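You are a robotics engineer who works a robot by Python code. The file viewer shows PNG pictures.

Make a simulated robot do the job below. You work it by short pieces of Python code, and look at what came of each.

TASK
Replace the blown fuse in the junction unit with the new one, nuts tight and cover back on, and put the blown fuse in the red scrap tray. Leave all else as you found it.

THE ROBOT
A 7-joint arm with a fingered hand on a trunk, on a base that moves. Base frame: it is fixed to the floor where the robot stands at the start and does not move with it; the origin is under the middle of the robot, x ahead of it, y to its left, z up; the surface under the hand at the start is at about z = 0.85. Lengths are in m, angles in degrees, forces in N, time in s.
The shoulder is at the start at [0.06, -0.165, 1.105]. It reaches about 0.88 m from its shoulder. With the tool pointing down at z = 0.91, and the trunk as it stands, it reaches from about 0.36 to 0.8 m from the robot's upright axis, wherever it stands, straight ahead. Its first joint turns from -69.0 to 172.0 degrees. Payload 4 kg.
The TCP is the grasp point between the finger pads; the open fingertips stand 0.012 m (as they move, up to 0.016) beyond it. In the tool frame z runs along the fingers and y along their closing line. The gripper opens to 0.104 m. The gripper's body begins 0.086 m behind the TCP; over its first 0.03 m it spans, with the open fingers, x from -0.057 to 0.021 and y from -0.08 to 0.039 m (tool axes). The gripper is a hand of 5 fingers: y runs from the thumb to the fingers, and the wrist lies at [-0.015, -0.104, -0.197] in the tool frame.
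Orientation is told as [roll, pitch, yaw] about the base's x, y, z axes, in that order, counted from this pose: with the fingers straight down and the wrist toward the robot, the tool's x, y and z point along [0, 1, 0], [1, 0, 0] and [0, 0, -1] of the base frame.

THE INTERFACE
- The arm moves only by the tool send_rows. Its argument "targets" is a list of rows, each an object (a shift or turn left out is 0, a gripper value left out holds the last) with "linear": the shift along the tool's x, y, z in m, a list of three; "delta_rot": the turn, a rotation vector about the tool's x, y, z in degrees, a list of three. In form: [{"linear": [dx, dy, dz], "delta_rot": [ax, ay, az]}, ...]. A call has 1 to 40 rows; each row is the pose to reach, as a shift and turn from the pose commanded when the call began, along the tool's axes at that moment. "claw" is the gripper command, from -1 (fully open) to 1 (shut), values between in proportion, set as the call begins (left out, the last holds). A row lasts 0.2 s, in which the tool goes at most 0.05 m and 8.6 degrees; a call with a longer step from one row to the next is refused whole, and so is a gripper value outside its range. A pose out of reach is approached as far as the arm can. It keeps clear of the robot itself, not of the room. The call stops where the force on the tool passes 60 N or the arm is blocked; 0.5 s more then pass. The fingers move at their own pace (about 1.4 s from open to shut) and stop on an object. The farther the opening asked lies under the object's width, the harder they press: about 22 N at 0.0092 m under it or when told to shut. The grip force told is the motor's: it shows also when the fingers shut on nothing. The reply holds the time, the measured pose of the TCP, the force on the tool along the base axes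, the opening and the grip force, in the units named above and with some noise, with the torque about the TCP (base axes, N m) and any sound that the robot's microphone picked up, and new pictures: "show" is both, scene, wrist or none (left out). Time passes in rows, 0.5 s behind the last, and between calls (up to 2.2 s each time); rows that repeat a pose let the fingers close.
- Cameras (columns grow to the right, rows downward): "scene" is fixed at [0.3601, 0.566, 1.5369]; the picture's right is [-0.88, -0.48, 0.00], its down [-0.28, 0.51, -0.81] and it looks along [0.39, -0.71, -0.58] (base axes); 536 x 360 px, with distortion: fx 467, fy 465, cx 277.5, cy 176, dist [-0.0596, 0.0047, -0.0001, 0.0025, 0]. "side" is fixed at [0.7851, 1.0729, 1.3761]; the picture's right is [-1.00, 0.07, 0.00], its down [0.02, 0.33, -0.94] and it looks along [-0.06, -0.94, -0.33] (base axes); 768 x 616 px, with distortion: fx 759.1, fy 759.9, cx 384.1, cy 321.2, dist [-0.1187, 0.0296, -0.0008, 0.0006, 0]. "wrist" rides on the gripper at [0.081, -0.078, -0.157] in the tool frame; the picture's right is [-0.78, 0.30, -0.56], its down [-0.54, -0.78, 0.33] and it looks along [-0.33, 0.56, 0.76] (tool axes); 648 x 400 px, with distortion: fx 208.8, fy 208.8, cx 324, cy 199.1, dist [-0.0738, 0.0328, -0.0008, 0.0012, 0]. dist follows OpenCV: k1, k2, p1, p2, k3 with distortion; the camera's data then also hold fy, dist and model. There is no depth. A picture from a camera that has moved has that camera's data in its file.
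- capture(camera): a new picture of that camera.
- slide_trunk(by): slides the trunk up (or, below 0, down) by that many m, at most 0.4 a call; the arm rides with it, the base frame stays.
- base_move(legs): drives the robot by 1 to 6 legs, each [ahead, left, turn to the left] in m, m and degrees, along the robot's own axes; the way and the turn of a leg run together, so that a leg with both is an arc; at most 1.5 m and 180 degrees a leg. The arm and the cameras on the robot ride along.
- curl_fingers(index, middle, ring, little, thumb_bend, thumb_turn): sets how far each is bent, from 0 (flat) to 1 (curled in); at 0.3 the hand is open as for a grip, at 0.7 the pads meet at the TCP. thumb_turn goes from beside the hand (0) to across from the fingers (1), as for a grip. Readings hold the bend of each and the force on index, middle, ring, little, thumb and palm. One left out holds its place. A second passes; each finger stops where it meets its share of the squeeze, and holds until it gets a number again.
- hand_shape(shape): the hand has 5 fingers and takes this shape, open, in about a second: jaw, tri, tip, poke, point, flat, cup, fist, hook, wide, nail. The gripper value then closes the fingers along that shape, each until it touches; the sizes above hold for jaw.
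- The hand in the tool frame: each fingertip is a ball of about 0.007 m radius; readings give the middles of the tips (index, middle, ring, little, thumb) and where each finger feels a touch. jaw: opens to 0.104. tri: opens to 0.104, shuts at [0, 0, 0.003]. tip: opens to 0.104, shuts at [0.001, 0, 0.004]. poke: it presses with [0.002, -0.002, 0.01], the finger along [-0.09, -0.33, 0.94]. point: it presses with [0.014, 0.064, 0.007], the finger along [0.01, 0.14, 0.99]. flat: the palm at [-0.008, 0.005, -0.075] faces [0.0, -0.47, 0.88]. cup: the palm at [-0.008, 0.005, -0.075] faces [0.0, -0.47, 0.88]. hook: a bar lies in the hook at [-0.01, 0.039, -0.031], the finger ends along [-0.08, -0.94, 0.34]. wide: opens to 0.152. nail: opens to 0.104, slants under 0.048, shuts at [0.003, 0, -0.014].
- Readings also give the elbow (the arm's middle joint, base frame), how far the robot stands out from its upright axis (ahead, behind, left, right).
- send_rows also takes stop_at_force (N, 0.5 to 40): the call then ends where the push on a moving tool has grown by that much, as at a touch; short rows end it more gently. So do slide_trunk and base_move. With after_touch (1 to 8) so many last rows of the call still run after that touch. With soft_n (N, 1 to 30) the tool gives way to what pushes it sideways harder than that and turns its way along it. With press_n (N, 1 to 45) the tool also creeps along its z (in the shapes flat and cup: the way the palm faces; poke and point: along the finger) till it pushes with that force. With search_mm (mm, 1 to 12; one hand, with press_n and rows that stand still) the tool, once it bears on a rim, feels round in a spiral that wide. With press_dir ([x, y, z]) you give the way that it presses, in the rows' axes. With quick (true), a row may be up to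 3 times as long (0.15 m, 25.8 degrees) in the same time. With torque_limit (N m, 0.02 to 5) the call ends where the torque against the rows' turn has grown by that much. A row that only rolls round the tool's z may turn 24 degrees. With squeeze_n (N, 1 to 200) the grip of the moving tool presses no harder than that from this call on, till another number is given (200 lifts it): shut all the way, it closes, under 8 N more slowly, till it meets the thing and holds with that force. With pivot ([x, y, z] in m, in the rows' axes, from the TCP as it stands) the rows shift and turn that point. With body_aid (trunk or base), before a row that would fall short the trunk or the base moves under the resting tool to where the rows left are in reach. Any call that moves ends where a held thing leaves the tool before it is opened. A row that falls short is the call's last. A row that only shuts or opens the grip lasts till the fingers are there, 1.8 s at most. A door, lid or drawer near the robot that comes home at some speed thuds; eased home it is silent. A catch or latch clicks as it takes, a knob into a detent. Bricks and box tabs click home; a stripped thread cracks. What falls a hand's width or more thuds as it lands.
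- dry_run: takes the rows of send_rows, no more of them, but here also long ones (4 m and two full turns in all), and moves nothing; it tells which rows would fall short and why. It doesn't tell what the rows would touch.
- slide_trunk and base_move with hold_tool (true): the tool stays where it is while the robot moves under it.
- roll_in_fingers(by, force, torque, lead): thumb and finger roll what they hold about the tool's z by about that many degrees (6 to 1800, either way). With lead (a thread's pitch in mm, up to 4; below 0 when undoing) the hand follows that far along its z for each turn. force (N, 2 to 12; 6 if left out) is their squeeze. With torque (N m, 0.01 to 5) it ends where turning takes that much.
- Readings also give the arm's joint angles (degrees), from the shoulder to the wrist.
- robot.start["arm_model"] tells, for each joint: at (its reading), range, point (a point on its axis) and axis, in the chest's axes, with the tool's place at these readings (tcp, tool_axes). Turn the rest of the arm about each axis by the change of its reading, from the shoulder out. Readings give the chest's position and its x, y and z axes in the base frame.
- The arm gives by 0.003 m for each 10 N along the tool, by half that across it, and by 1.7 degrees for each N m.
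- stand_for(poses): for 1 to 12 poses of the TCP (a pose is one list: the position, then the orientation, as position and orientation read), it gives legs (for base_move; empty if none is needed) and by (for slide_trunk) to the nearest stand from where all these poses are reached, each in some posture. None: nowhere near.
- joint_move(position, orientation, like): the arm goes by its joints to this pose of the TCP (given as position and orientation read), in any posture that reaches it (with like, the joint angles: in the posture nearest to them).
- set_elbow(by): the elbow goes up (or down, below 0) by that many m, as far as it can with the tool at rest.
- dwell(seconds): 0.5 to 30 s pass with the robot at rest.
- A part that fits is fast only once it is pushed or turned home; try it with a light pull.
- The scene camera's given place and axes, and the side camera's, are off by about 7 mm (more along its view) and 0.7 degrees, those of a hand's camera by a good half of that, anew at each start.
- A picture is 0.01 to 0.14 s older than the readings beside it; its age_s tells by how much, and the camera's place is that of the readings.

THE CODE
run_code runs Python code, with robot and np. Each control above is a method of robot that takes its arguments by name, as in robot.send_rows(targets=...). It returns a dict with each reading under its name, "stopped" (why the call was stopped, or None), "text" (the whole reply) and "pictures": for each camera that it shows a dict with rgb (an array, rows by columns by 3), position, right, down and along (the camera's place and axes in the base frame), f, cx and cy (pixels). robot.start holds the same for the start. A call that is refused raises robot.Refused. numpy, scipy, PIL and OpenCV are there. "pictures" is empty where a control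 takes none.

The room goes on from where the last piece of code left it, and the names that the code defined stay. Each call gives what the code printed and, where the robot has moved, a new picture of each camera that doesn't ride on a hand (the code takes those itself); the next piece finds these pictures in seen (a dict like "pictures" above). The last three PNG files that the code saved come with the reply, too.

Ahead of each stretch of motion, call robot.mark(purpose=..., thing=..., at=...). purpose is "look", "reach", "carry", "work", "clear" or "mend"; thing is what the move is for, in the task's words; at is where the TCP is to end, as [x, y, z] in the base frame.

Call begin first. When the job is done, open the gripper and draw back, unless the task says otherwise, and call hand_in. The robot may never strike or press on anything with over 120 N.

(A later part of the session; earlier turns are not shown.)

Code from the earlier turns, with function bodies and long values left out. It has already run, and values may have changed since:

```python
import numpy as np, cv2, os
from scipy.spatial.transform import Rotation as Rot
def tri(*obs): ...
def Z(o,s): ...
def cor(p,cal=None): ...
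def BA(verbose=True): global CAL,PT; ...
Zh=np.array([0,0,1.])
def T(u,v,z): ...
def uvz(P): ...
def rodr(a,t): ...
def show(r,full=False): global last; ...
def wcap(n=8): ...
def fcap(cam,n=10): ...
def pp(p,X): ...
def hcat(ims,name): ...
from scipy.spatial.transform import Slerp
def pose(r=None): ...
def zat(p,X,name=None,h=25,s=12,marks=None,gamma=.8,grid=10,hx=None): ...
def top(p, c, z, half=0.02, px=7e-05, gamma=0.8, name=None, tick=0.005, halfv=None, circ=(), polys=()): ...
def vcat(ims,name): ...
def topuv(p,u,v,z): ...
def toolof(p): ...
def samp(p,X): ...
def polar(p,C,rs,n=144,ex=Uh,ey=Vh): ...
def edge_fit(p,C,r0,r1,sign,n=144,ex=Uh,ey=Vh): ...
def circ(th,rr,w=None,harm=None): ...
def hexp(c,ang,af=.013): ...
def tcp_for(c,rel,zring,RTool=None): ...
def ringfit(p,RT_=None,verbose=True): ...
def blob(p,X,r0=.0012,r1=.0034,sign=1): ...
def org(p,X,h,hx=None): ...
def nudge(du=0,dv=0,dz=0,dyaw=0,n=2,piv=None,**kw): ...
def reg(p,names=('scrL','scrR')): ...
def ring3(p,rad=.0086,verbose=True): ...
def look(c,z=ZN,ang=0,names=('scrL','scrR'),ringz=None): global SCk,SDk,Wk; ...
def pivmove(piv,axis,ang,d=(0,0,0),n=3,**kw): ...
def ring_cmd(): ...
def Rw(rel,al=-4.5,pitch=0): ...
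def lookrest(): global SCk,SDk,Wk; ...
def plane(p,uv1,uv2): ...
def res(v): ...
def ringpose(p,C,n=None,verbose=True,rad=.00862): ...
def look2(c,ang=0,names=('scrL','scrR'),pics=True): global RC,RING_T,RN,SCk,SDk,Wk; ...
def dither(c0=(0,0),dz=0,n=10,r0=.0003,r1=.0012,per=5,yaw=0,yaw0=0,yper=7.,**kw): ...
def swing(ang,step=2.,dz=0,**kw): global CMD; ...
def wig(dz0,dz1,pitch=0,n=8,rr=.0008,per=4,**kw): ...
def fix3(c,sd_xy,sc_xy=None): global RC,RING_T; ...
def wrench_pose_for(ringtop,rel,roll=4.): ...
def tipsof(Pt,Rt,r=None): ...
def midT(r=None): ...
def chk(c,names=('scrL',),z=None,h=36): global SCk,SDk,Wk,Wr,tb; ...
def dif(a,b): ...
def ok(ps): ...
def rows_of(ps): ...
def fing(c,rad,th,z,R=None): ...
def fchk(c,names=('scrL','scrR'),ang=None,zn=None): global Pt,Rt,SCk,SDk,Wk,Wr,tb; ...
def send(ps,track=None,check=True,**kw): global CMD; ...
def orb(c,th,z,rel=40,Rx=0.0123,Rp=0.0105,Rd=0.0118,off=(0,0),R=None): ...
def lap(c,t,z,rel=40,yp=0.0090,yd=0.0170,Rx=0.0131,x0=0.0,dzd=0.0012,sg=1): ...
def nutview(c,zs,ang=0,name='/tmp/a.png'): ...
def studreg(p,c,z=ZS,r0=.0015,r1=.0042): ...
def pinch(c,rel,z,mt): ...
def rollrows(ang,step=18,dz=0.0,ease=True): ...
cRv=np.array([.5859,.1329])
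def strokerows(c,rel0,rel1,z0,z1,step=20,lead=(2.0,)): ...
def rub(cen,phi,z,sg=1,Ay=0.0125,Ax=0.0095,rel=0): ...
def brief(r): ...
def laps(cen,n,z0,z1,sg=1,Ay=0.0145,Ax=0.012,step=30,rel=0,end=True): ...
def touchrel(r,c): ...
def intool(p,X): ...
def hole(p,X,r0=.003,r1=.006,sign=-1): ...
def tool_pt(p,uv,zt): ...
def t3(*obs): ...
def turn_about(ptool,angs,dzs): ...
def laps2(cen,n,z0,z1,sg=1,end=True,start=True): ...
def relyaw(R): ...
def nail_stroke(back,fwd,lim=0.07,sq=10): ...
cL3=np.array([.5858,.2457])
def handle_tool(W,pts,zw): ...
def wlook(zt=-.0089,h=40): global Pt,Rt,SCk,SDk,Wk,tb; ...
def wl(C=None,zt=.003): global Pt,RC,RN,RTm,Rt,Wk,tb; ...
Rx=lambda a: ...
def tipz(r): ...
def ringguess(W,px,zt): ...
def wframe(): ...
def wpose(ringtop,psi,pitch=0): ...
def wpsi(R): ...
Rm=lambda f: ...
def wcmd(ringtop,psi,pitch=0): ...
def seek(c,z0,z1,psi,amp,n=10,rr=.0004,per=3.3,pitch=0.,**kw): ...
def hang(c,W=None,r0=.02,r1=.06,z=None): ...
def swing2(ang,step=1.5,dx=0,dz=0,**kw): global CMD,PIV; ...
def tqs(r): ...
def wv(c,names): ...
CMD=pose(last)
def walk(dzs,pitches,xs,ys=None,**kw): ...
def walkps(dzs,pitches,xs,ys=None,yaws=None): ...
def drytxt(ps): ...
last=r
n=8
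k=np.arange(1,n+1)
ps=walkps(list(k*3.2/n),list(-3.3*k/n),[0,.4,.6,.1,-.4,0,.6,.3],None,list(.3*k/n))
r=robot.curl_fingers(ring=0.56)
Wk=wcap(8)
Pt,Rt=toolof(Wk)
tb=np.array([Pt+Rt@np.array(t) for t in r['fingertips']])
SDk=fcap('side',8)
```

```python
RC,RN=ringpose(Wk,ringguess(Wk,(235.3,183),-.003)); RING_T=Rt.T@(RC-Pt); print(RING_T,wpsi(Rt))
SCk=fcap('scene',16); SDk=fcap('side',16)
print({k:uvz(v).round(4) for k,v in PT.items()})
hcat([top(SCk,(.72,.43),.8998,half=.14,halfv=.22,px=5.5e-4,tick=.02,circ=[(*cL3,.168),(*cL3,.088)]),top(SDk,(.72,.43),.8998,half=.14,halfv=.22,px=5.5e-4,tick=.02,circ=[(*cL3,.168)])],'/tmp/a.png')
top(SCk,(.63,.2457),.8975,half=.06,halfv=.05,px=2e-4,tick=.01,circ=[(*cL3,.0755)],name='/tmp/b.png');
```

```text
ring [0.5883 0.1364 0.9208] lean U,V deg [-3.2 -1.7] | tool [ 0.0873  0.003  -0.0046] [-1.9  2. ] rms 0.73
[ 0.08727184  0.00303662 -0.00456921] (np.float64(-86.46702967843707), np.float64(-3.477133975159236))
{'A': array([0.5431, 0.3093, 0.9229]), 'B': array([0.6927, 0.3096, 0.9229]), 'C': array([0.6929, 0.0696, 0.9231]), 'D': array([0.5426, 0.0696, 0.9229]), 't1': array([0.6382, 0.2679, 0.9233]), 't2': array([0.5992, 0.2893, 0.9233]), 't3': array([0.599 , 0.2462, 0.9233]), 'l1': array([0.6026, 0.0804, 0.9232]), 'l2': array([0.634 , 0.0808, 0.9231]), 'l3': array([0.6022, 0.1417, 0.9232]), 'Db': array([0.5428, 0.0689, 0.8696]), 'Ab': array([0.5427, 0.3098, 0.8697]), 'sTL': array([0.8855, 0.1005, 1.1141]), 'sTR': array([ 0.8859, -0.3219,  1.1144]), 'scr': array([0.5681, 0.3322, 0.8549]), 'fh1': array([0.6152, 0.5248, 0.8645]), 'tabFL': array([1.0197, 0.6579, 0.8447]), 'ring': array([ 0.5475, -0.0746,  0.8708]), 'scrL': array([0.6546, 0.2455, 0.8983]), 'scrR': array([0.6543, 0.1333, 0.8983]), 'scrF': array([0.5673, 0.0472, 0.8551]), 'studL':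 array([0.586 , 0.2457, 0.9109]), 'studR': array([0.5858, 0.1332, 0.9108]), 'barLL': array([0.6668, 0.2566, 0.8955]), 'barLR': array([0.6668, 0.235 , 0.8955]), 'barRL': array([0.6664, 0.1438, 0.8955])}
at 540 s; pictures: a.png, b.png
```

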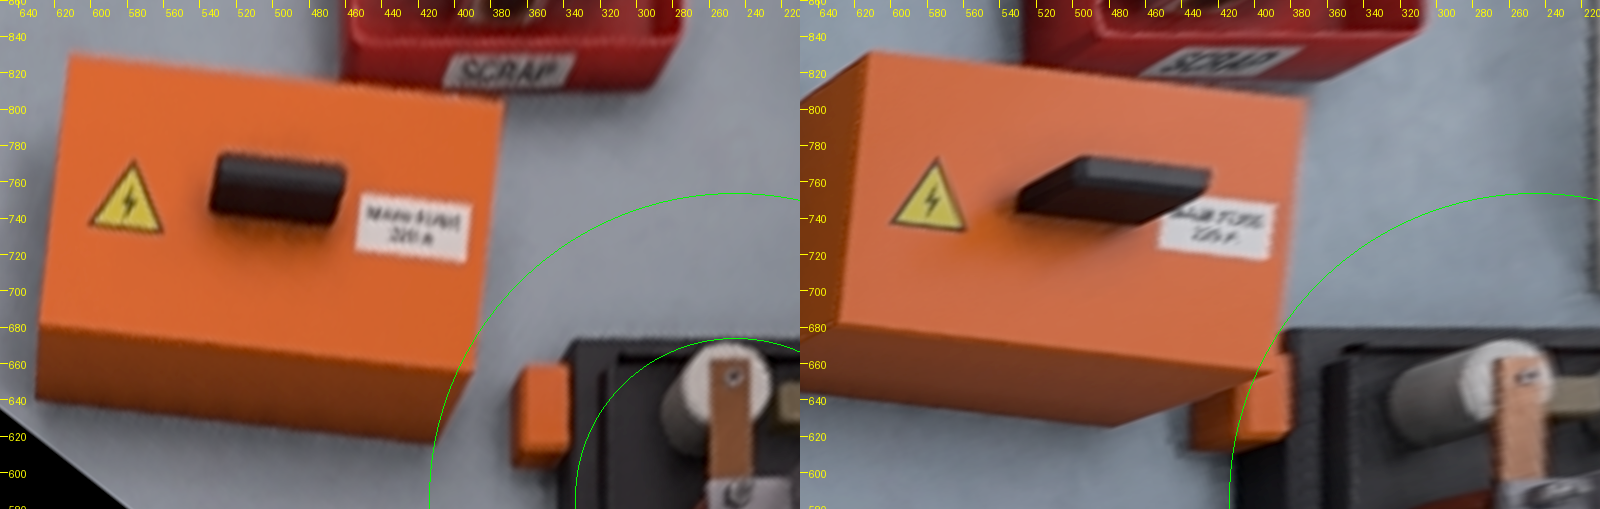

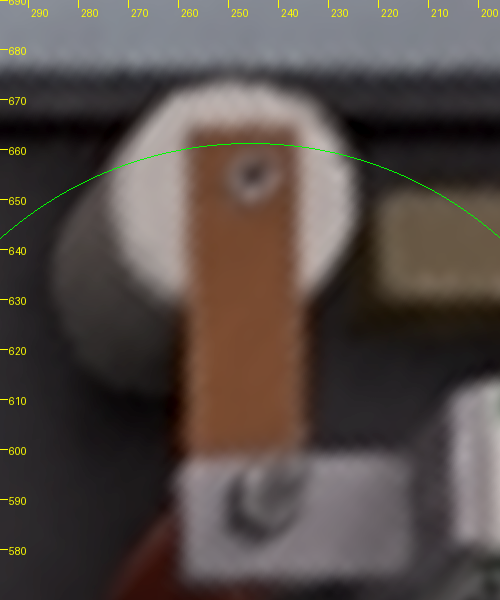

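```python
ROLL=0.5
RING_T=np.array([.0874,.0030,-.0030])
def wR(psi,pitch=0): return wpose(np.zeros(3),psi,pitch)[1]
def carry_left(psi_end,zr=.928):
    P,R=CMD; p0=wpsi(R)[0]; Pe,Re=wpose(T(*cL3,zr),psi_end)
    n=int(np.ceil((psi_end-p0)/7.6))+2
    s=np.linspace(0,1,n+1)[1:]
    w=np.r_[.15,.55,np.ones(n-4),.7,.3]; ang=p0+(psi_end-p0)*np.cumsum(w)/w.sum()
    ps=[]
    for f,a in zip(s,ang):
        g=f*f*(3-2*f); q=P*(1-g)+Pe*g+T(.035*np.sin(np.pi*f),0,0)
        q[2]=P[2]+(.938-P[2])*min(1,f*n/3.)+(Pe[2]-.938)*max(0,(f*n-(n-4))/4)
        Rn=wR(a)
        if f*n<=3: 
            Q=rodr(Zh,np.radians(a-p0))@R; Rn=Slerp([0,1],Rot.from_matrix([Q,Rn]))(f*n/3).as_matrix()
        ps.append((q,Rn))
    return ps
for pe in (148,178,208):
    ps=carry_left(pe); Pe,Re=wpose(T(*cL3,.9095),pe,1.5); piv=T(*cL3,.9095)
    sw=[(piv+rodr(Zh,np.radians(-a))@(Pe-piv),rodr(Zh,np.radians(-a))@Re) for a in range(0,125,20)]
    allp=ps[1::2]+sw
    try: print(pe,len(ps),robot.dry_run(targets=rows_of(allp))['text'][:330].split('fingertips')[0])
    except Exception as e: print(pe,e)
```

```text
148 33 every row is in reach

178 37 every row is in reach

208 41 every row is in reach
at 540 s; pictures: scene, side
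```

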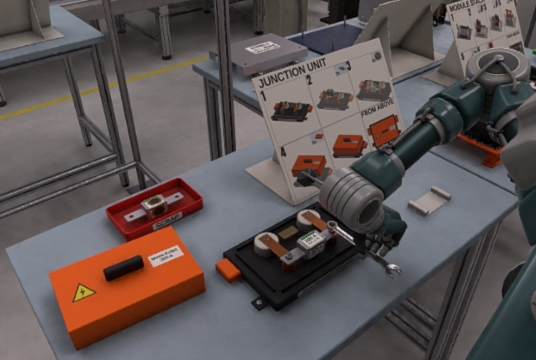

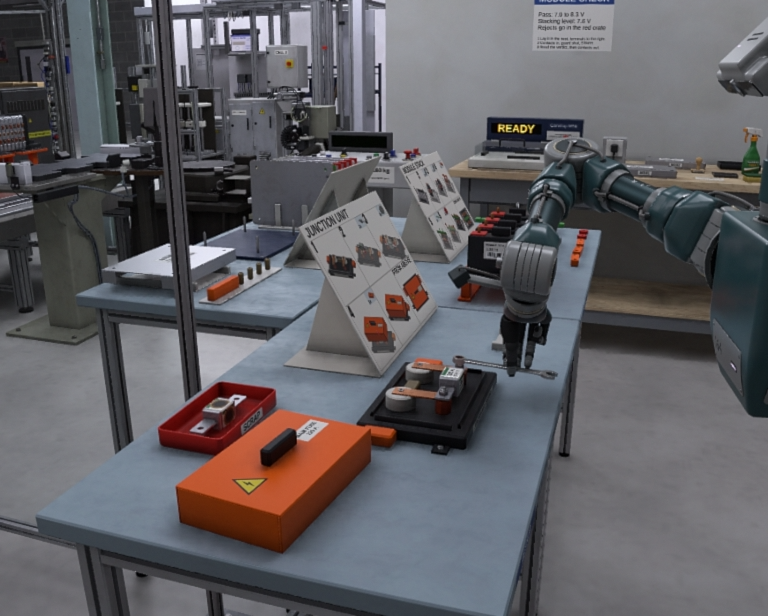

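```python
ps=carry_left(178,.928)
for p_,R_ in ps[:5]+ps[5:-5:4]+ps[-5:]: print(uvz(p_).round(3),round(wpsi(R_)[0],1),uvz(p_+R_@RING_T).round(3))
robot.mark(purpose='carry',thing='wrench',at=[float(x) for x in wpose(T(*cL3,.9095),178)[0]])
r=send(ps); print(r['fingertips'],r.get('touch'),r['joint angles'])
look2(cL3,-2,names=('scrL',)); print(wpsi(toolof(Wk)[1]))
```

```text
[0.502 0.128 0.922] -85.8 [0.589 0.136 0.926]
[0.506 0.13  0.93 ] -81.6 [0.592 0.143 0.933]
[0.51  0.132 0.938] -73.9 [0.593 0.157 0.939]
[0.514 0.135 0.938] -66.3 [0.593 0.17  0.939]
[0.518 0.138 0.938] -58.7 [0.592 0.184 0.939]
[0.522 0.142 0.938] -51.0 [0.59  0.198 0.939]
[0.541 0.165 0.938] -20.5 [0.571 0.247 0.939]
[0.56  0.194 0.938] 10.0 [0.544 0.28  0.939]
[0.577 0.226 0.938] 40.6 [0.519 0.292 0.939]
[0.589 0.259 0.938] 71.1 [0.506 0.287 0.939]
[0.597 0.29  0.938] 101.7 [0.512 0.271 0.939]
[0.599 0.314 0.938] 132.2 [0.535 0.255 0.939]
[0.597 0.326 0.938] 155.1 [0.561 0.247 0.939]
[0.595 0.329 0.935] 162.7 [0.57  0.246 0.937]
[0.593 0.331 0.932] 170.4 [0.579 0.245 0.934]
[0.591 0.333 0.929] 175.7 [0.585 0.245 0.931]
[0.588 0.333 0.927] 178.0 [0.586 0.246 0.928]
t 548.2 uvz [0.5865 0.3355 0.9271] ori [-1.3, -0.3, 159.7] F(uvz) [-0.7  1.1 -1.4] tq [-0.02, 0.01, 0.02] w 0.0098 g 15.0 [6.8, 8.0, 0.1, 0.1, 14.8, 0.1] stop None
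    touch: [[0.0079, 0.0072, 0.0033], [-0.0066, 0.0067, 0.0036], -, -, [0.0, -0.0066, 0.0028]] | joints allow a turn about the tool's z of: [110.0, -70.0]
[[0.0074, 0.0126, 0.0043], [-0.0064, 0.0116, 0.0025], [-0.0271, 0.018, -0.0007], [-0.0379, -0.0055, -0.0712], [0.0002, -0.0119, 0.0036]] [[0.0079, 0.0072, 0.0033], [-0.0066, 0.0067, 0.0036], None, None, [0.0, -0.0066, 0.0028]] [96.8, 22.7, -103.4, 75.9, 131.1, -99.6, -120.7]
  scrL [-0.44 -0.36] 2.77
ring [0.5883 0.2466 0.9317] lean U,V deg [-3.4  0.8] | tool [ 0.0873  0.0017 -0.0057] [-2.1  3.6] rms 0.76
tool [0.5883 0.3341 0.9279] bottom-centre minus stud (mm) [ 3.1  0.8 17.2]
(np.float64(179.49694652542294), np.float64(-1.5103312345844628))
at 548 s; pictures: scene, side, a.png, b.png
```

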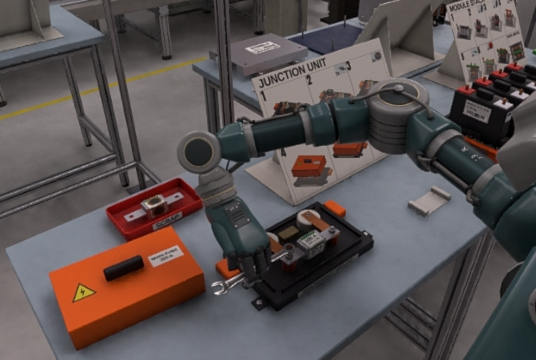

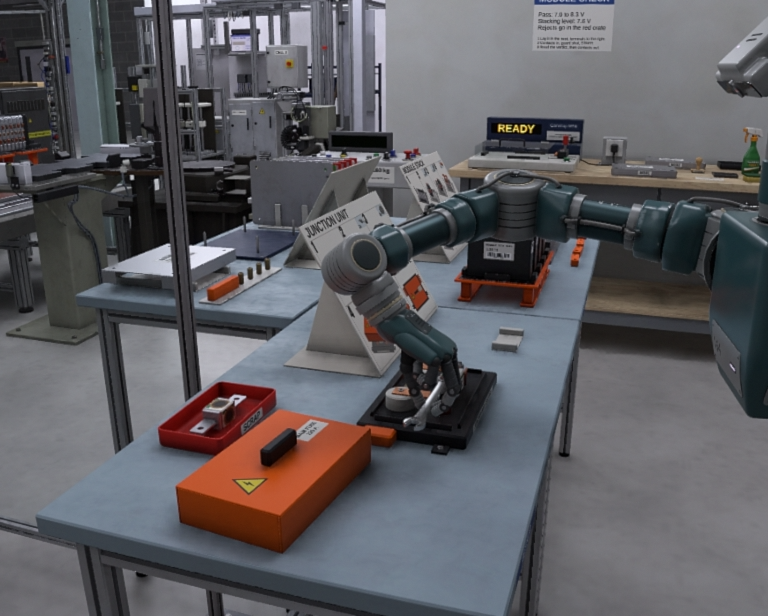

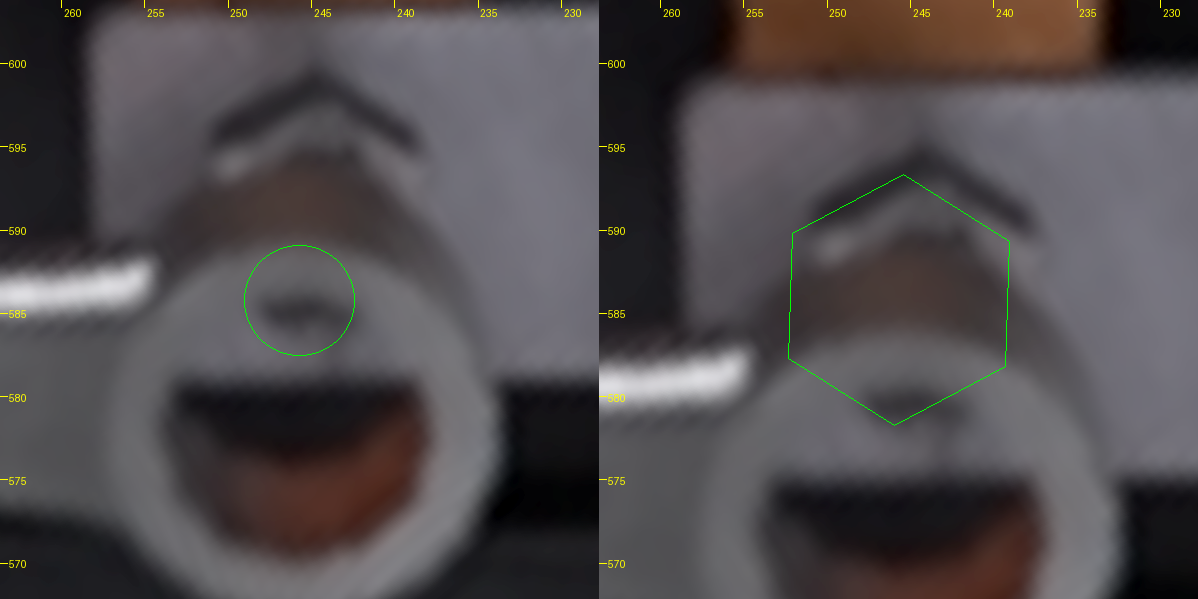

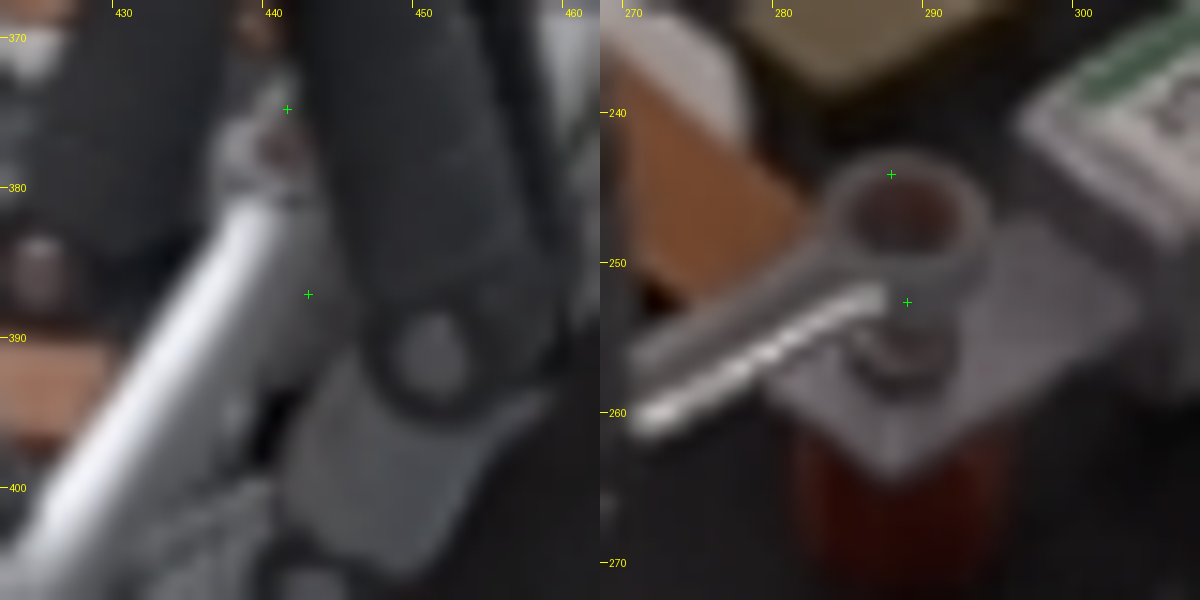

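```python
Wk=dict(Wk); Wk['position']=Wk['position']-T(.0013,-.0011,0)
o2=org(SCk,T(*cL3,.91),20)
pw=tuple(pp(Wk,RC-T(.0013,-.0011,0))[0])
RC,e=tri(*([(cor(Wk),pw)]*2+[(cor(SCk),Z(o2,15)(303,213))])); print(uvz(RC),e)
Pt,Rt=toolof(Wk); RING_T=Rt.T@(RC-Pt); print(RING_T,uvz(Pt),wpsi(Rt))
ROLL=1.0
P1,R1=wcmd(T(*cL3,.9235),178.5); P2,R2=wcmd(T(*cL3,.9175),178.5)
r=send([(P1,R1),((P1+P2)/2,R2),(P2,R2)]); print(r['fingertips'],r.get('touch'))
look2(cL3,-1,names=()); print(wpsi(toolof(Wk)[1]))
```

```text
[0.58517618 0.24756133 0.92806614] [0.0, 0.0, 0.1]
[ 0.08753327  0.00354017 -0.00208287] [0.58700451 0.33517168 0.92789185] (np.float64(178.27735111674562), np.float64(0.8645327123167762))
t 549.1 uvz [0.5872 0.3332 0.9146] ori [-0.6, -1.1, 159.3] F(uvz) [-0.6  0.4 -1. ] tq [0.02, -0.02, -0.02] w 0.0098 g 14.8 [6.7, 8.0, 0.0, 0.1, 14.8, 0.1] stop None
    touch: [[0.0083, 0.0071, 0.0041], [-0.0067, 0.0069, 0.0032], -, -, [-0.0004, -0.0072, 0.0024]] | joints allow a turn about the tool's z of: [110.0, -60.0]
[[0.0074, 0.0126, 0.0043], [-0.0064, 0.0116, 0.0025], [-0.0271, 0.018, -0.0007], [-0.0379, -0.0055, -0.0712], [0.0002, -0.0119, 0.0036]] [[0.0083, 0.0071, 0.0041], [-0.0067, 0.0069, 0.0032], None, None, [-0.0004, -0.0072, 0.0024]]
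ring [0.5879 0.245  0.9185] lean U,V deg [-1.9  0.9] | tool [ 0.0873  0.002  -0.0049] [-1.5  2.9] rms 0.69
tool [0.5884 0.3324 0.9144] bottom-centre minus stud (mm) [ 2.4 -0.8  4. ]
(np.float64(179.1604415945542), np.float64(-1.7242917559329862))
at 549 s; pictures: scene, side, a.png, b.png
```

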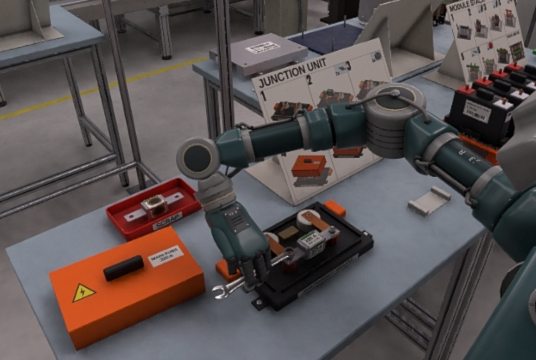

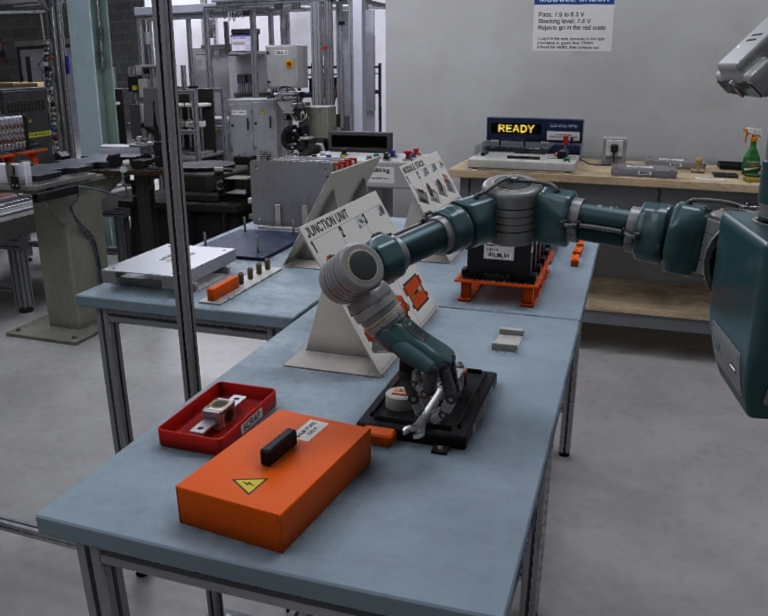

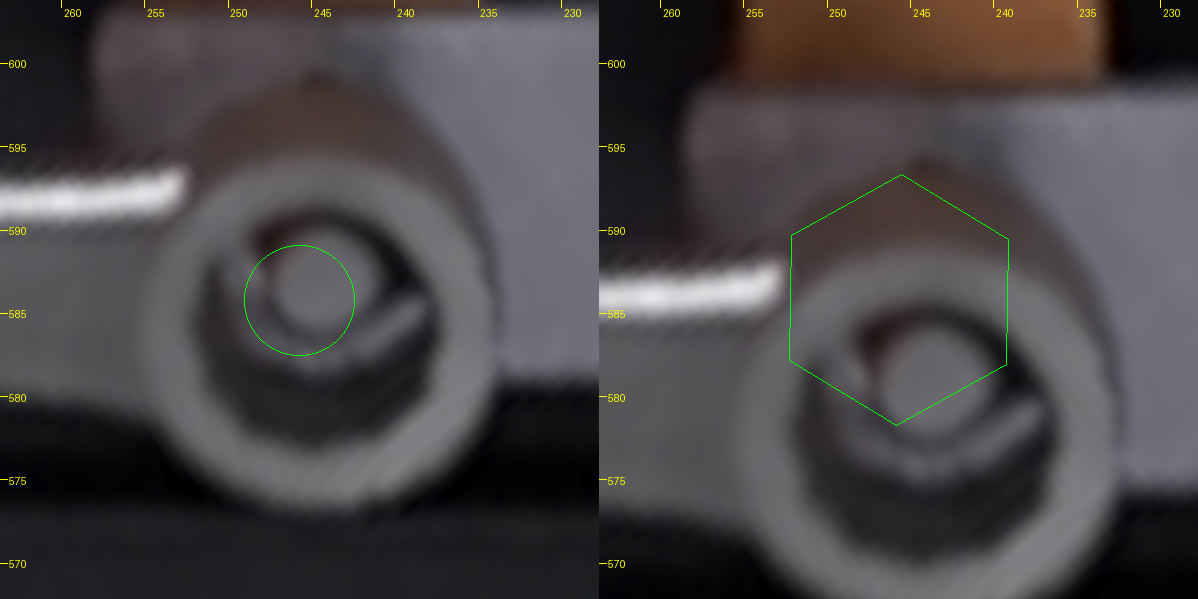

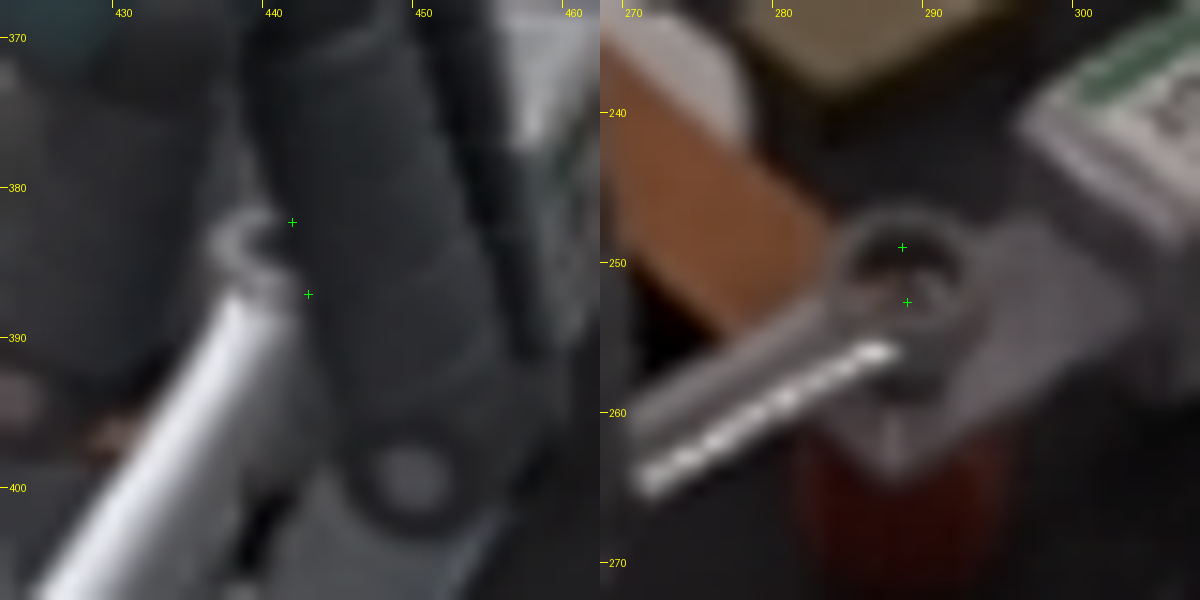

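```python
Wk=dict(Wk); Wk['position']=Wk['position']-T(.0012,-.0016,0)
Pt,Rt=toolof(Wk); RING_T=Rt.T@(T(.5851,.2464,.9162)-Pt); print(RING_T,wpsi(Rt))
ROLL=2.0
robot.mark(purpose='work',thing='left nut',at=[float(x) for x in wpose(T(*cL3,.9095),178)[0]])
r=seek(cL3,.9160,.9112,178.8,-3.5,n=12,pitch=1.0); print(r['fingertips'],r.get('touch'))
look2(cL3,-1,names=()); print(wpsi(toolof(Wk)[1]))
```

```text
[ 0.08754007  0.00358128 -0.00259236] (np.float64(178.11329789489653), np.float64(-0.19748331442125322))
t 552.2 uvz [0.5874 0.3325 0.912 ] ori [-1.8, -1.9, 160.2] F(uvz) [-0.6  0.9 -0.5] tq [0.0, -0.01, -0.02] w 0.0098 g 15.0 [7.2, 7.8, 0.1, 0.1, 14.9, 0.0] stop None
    touch: [[0.0079, 0.0067, 0.0042], [-0.0071, 0.007, 0.0036], -, -, [-0.0006, -0.0069, 0.0026]] | joints allow a turn about the tool's z of: [110.0, -60.0]
[[0.0074, 0.0126, 0.0043], [-0.0064, 0.0116, 0.0025], [-0.0271, 0.018, -0.0007], [-0.0379, -0.0055, -0.0712], [0.0002, -0.0119, 0.0036]] [[0.0079, 0.0067, 0.0042], [-0.0071, 0.007, 0.0036], None, None, [-0.0006, -0.0069, 0.0026]]
ring [0.5891 0.2442 0.9187] lean U,V deg [-1.6  5. ] | tool [ 0.0868  0.0027 -0.0092] [-6.8  3.3] rms 0.68
tool [0.5889 0.3312 0.9121] bottom-centre minus stud (mm) [ 3.6 -2.3  4.2]
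(np.float64(179.589639458511), np.float64(-3.391225125936396))
at 552 s; pictures: scene, side, a.png, b.png
```

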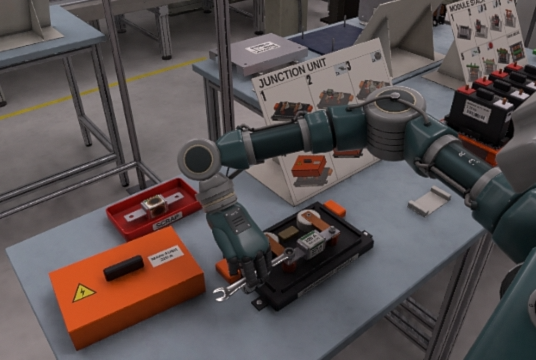

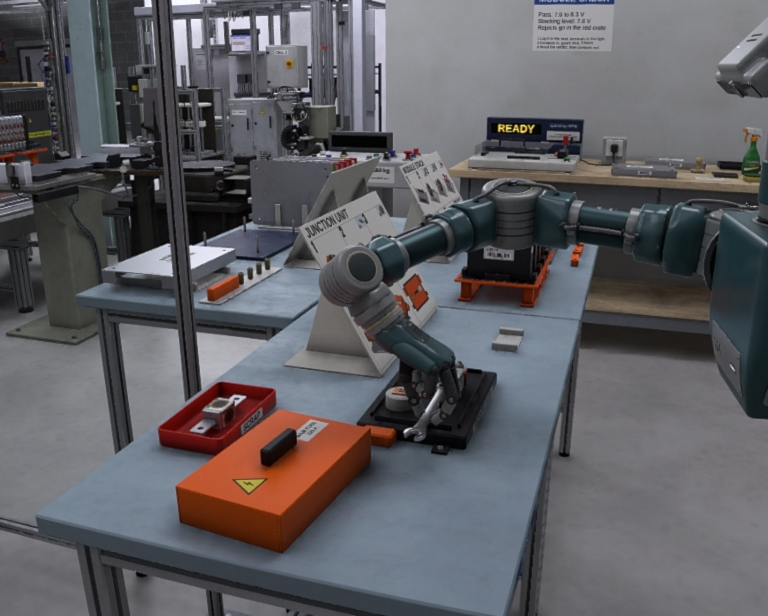

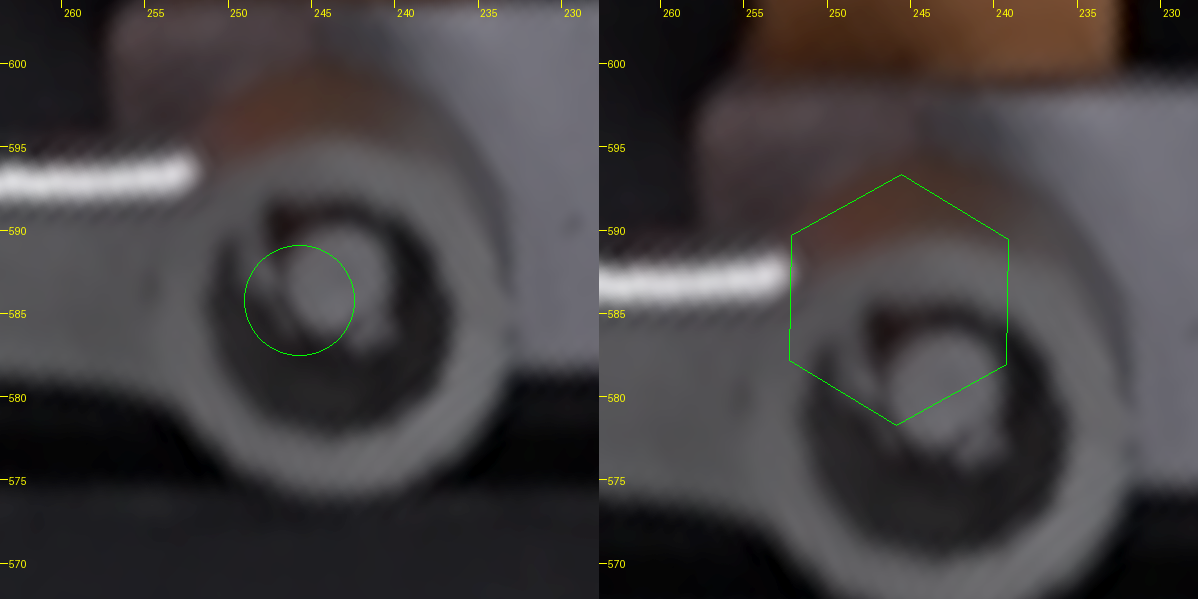

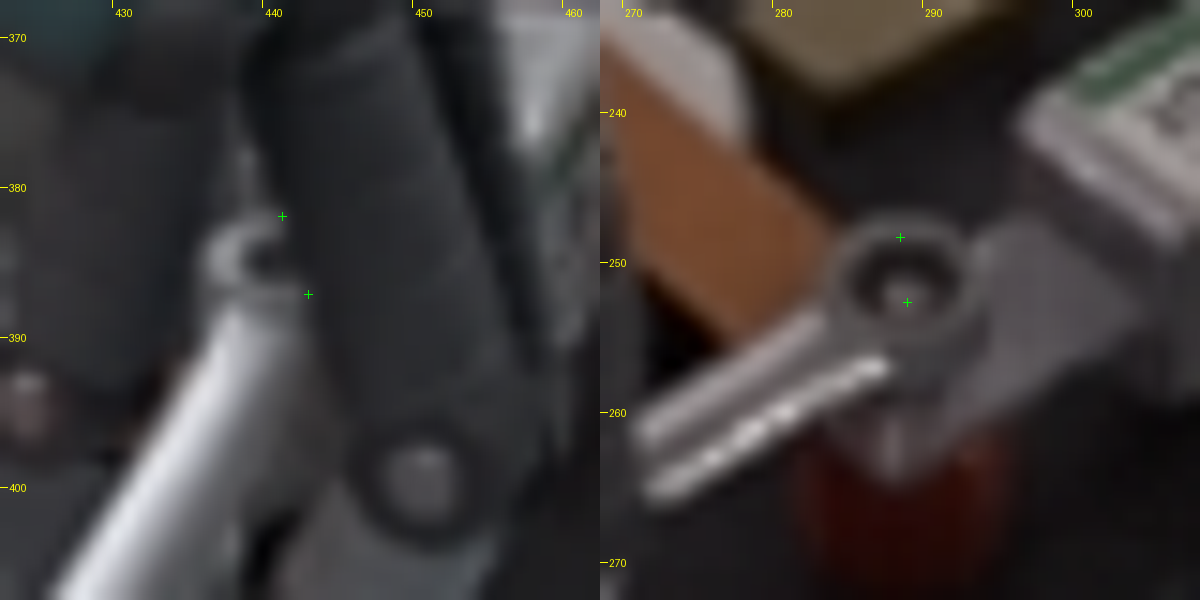

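```python
Wk=dict(Wk); Wk['position']=Wk['position']-T(.0012,-.0023,0)
Pt,Rt=toolof(Wk); RING_T=Rt.T@(T(.5854,.2462,.9145)-Pt); print(RING_T,wpsi(Rt))
ROLL=2.0
r=seek(cL3,.9140,.9125,178.8,4.5,n=14,rr=.0006,per=4.3,pitch=1.0); print(r['fingertips'],r.get('touch'))
look2(cL3,-1,names=()); print(wpsi(toolof(Wk)[1]))
```

```text
[ 0.08706932  0.00513614 -0.00492525] (np.float64(177.92184917824275), np.float64(-0.6211751446277296))
t 555.5 uvz [0.5851 0.3328 0.9134] ori [-3.3, -1.6, 161.2] F(uvz) [ 0.2  0.1 -0.5] tq [0.01, 0.06, 0.01] w 0.0097 g 14.4 [6.8, 7.9, 0.1, 0.0, 14.7, 0.1] stop None
    touch: [[0.008, 0.0063, 0.0042], [-0.0072, 0.0071, 0.0023], -, -, [0.0003, -0.0081, 0.0027]] | joints allow a turn about the tool's z of: [110.0, -60.0]
[[0.0075, 0.011, 0.0048], [-0.0071, 0.0108, 0.0037], [-0.0271, 0.018, -0.0007], [-0.0379, -0.0055, -0.0712], [0.0002, -0.0119, 0.0036]] [[0.008, 0.0063, 0.0042], [-0.0072, 0.0071, 0.0023], None, None, [0.0003, -0.0081, 0.0027]]
ring [0.5869 0.2438 0.9178] lean U,V deg [-0.3  1.6] | tool [ 0.0868  0.0022 -0.0088] [-4.9  2. ] rms 0.95
tool [0.5847 0.331  0.9139] bottom-centre minus stud (mm) [ 1.2 -2.2  3.3]
(np.float64(-179.12150222560743), np.float64(-1.616594109327079))
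at 556 s; pictures: scene, side, a.png, b.png
```

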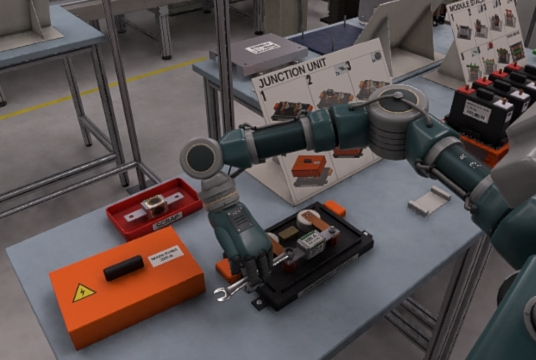

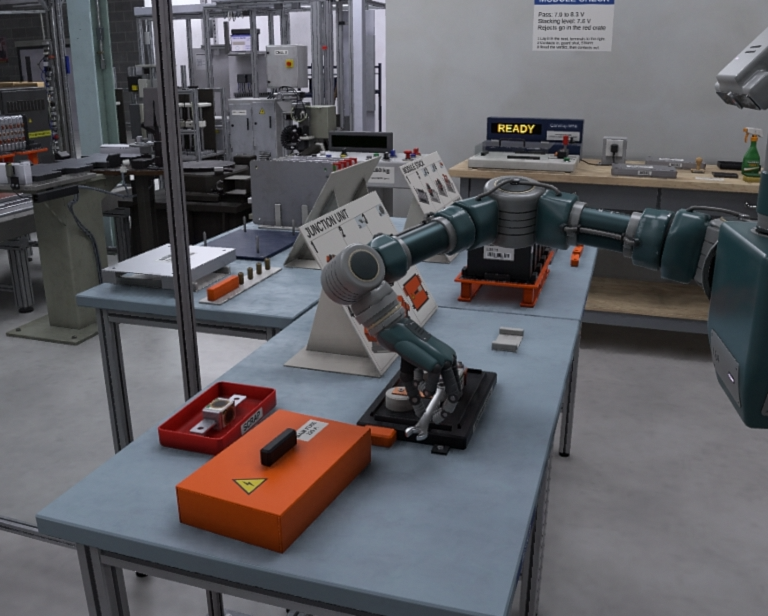

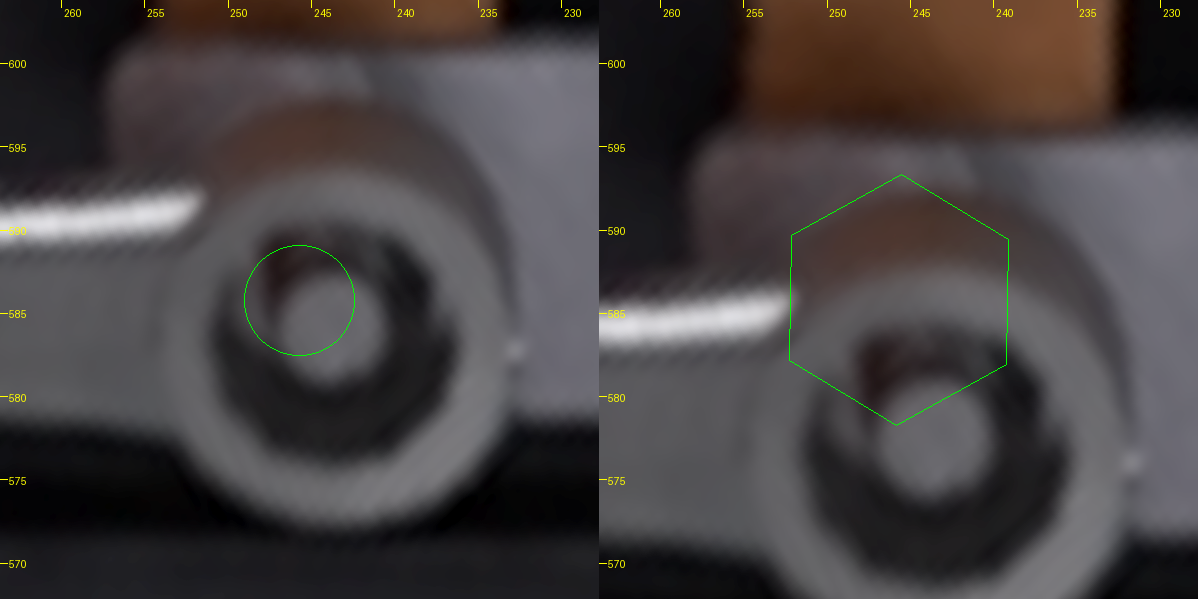

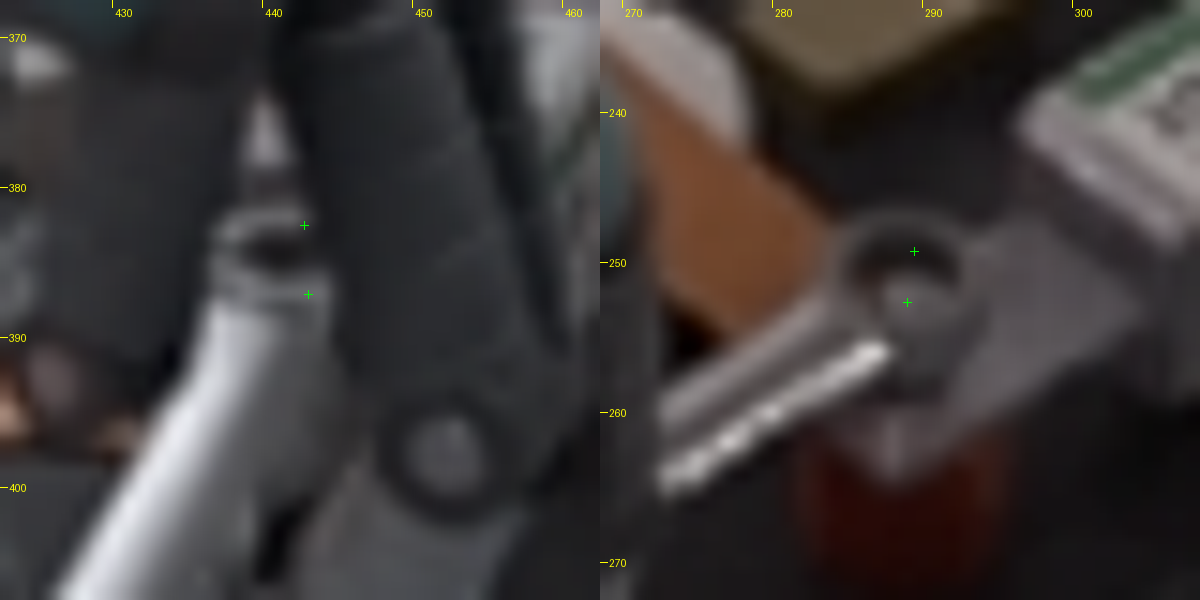

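```python
Wk=dict(Wk); Wk['position']=Wk['position']-T(-.0017,-.0019,0)
Pt,Rt=toolof(Wk); RING_T=Rt.T@(T(.5866,.2455,.9147)-Pt); print(RING_T,wpsi(Rt))
ROLL=1.5
an=[182,185.5,190,194.5,199,203,206,208,209.5,210.5,209.5,208.5]
ps=[wcmd(T(cL3[0]+.0004*np.cos(1.5*k)*(k<11),cL3[1]+.0004*np.sin(1.5*k)*(k<11),.9146),a,.5) for k,a in enumerate(an)]
r=send(ps); print(r['fingertips'],r.get('touch'))
look2(cL3,-1,names=()); print(wpsi(toolof(Wk)[1]))
```

```text
[ 0.08708481  0.00413855 -0.00562505] (np.float64(179.55794375984925), np.float64(0.44492674334909044))
t 558.4 uvz [0.5422 0.3221 0.9116] ori [-3.1, -1.5, -169.8] F(uvz) [-0.7  0.1 -0.5] tq [0.01, 0.0, 0.03] w 0.0098 g 14.9 [6.7, 8.0, 0.0, 0.0, 14.8, 0.0] stop None
    touch: [[0.0082, 0.0073, 0.0044], [-0.007, 0.0066, 0.0035], -, -, [-0.0006, -0.007, 0.0022]] | joints allow a turn about the tool's z of: [140.0, -40.0]
[[0.008, 0.0113, 0.0037], [-0.0069, 0.0108, 0.0035], [-0.0271, 0.018, -0.0007], [-0.0379, -0.0055, -0.0712], [0.0002, -0.0119, 0.0036]] [[0.0082, 0.0073, 0.0044], [-0.007, 0.0066, 0.0035], None, None, [-0.0006, -0.007, 0.0022]]
ring [0.5868 0.2441 0.9128] lean U,V deg [ 0.4 -2. ] | tool [ 0.0873  0.0028 -0.0041] [-1.1  2.2] rms 0.68
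tool [0.5432 0.32   0.9131] bottom-centre minus stud (mm) [ 0.9 -1.3 -1.7]
(np.float64(-150.66760764189348), np.float64(1.2111059018925956))
at 558 s; pictures: scene, side, a.png, b.png
```

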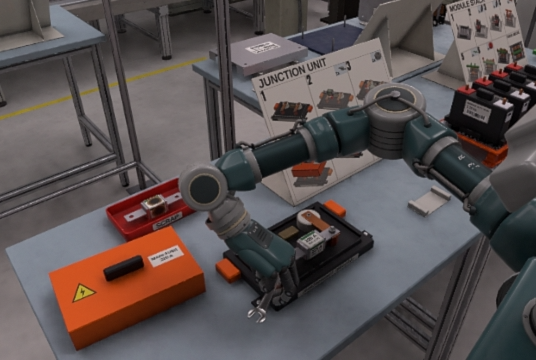

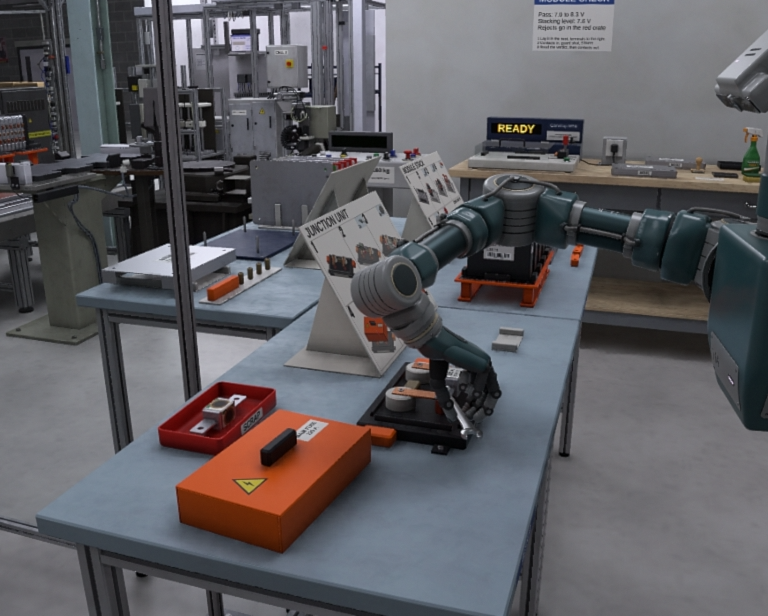

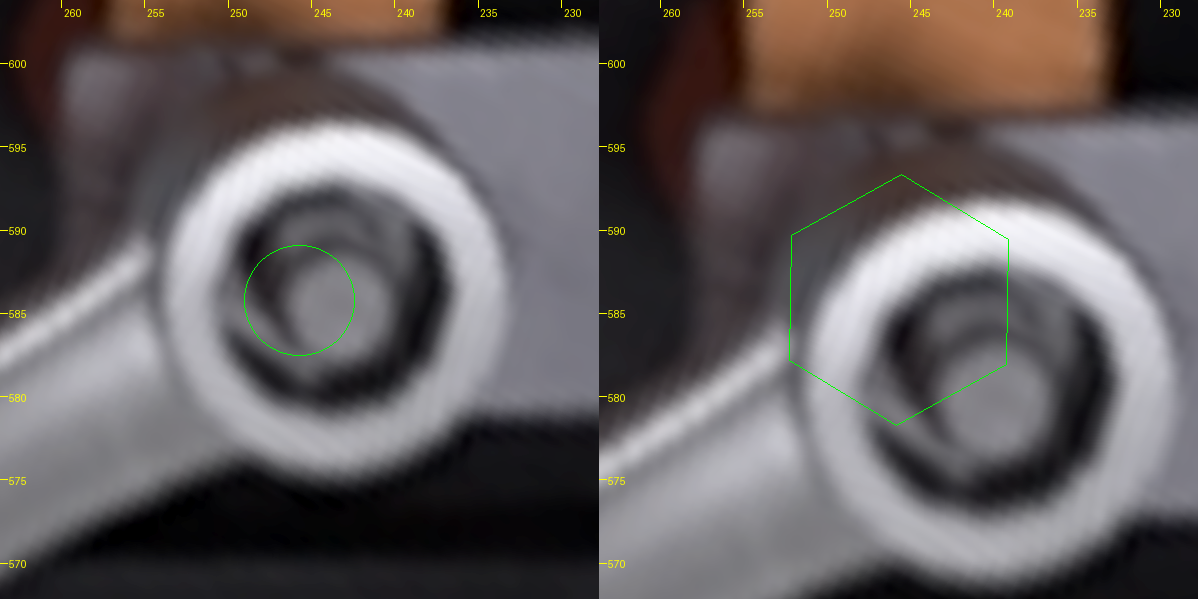

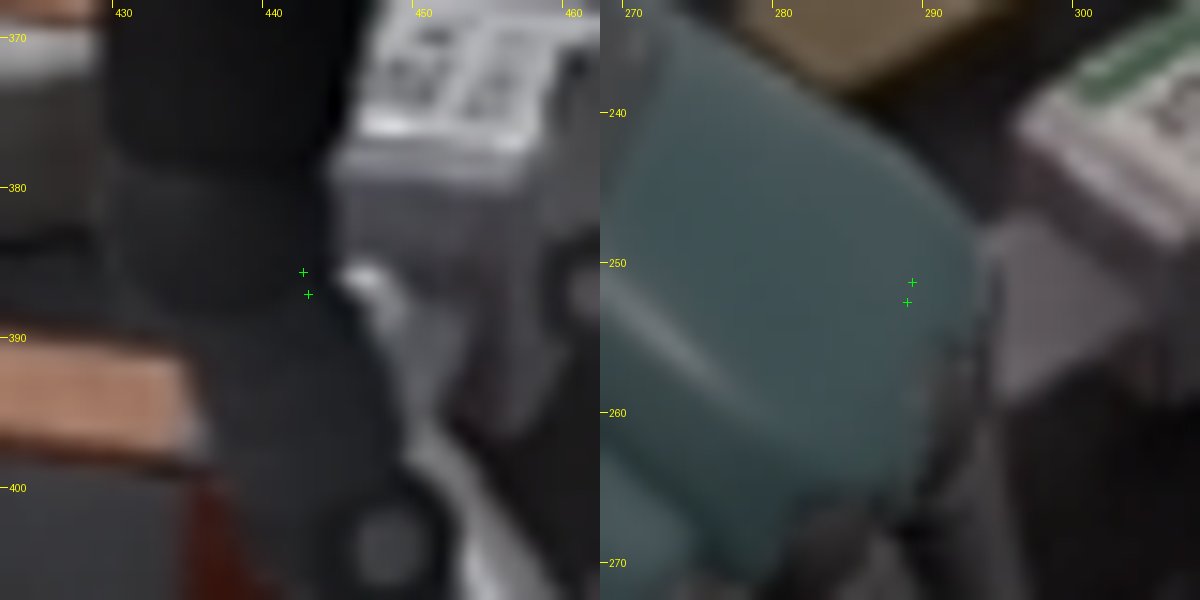

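```python
RING_T=np.array([.0873,.0035,-.0025])
PIV=CMD[0]+CMD[1]@RING_T; Pm,Rm_=pose(last); NUT=Pm+Rm_@RING_T; print(uvz(PIV),uvz(NUT))
YOFF=relyaw(pose(last)[1])-relyaw(CMD[1]); print(YOFF)
def fx(r):
    F=np.array(r.get('mean force',r['wrist_force'])); return (pose(r)[1].T@F)
r=swing2(-30,step=3.,dx=0,stop_at_force=6); print(r.get('touch'))
look2(cL3,-1,names=()); print(wpsi(toolof(Wk)[1]))
```

```text
[0.58619075 0.24332307 0.90984191] [0.58501953 0.24596792 0.90946764]
0.3928146058237303
t 560.9 uvz [0.5859 0.3339 0.9137] ori [-3.2, -1.6, 160.2] F(uvz) [-2.1  1.2 -0.4] tq [0.03, 0.02, -0.02] w 0.0097 g 14.6 [7.3, 8.4, 0.1, 0.1, 13.9, 0.0] stop None
    touch: [[0.0078, 0.0069, 0.0047], [-0.0075, 0.0075, 0.0028], -, -, [0.0002, -0.0072, 0.0031]] | joints allow a turn about the tool's z of: [110.0, -60.0]
  torque about stud 0.16 F tool [-1.3  2.   0.5] tips [[0.008, 0.0113, 0.0037], [-0.0074, 0.0119, 0.0032], [0.0001, -0.0114, 0.002]]
[[0.0078, 0.0069, 0.0047], [-0.0075, 0.0075, 0.0028], None, None, [0.0002, -0.0072, 0.0031]]
ring [0.5862 0.2442 0.9116] lean U,V deg [2.2 0.1] | tool [ 0.0872  0.0028 -0.0039] [-3.2 -0.6] rms 0.79
tool [0.5863 0.3316 0.9124] bottom-centre minus stud (mm) [ 0.1 -1.5 -2.9]
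(np.float64(179.41661047334293), np.float64(1.5304113201520817))
at 561 s; pictures: scene, side, a.png, b.png
```

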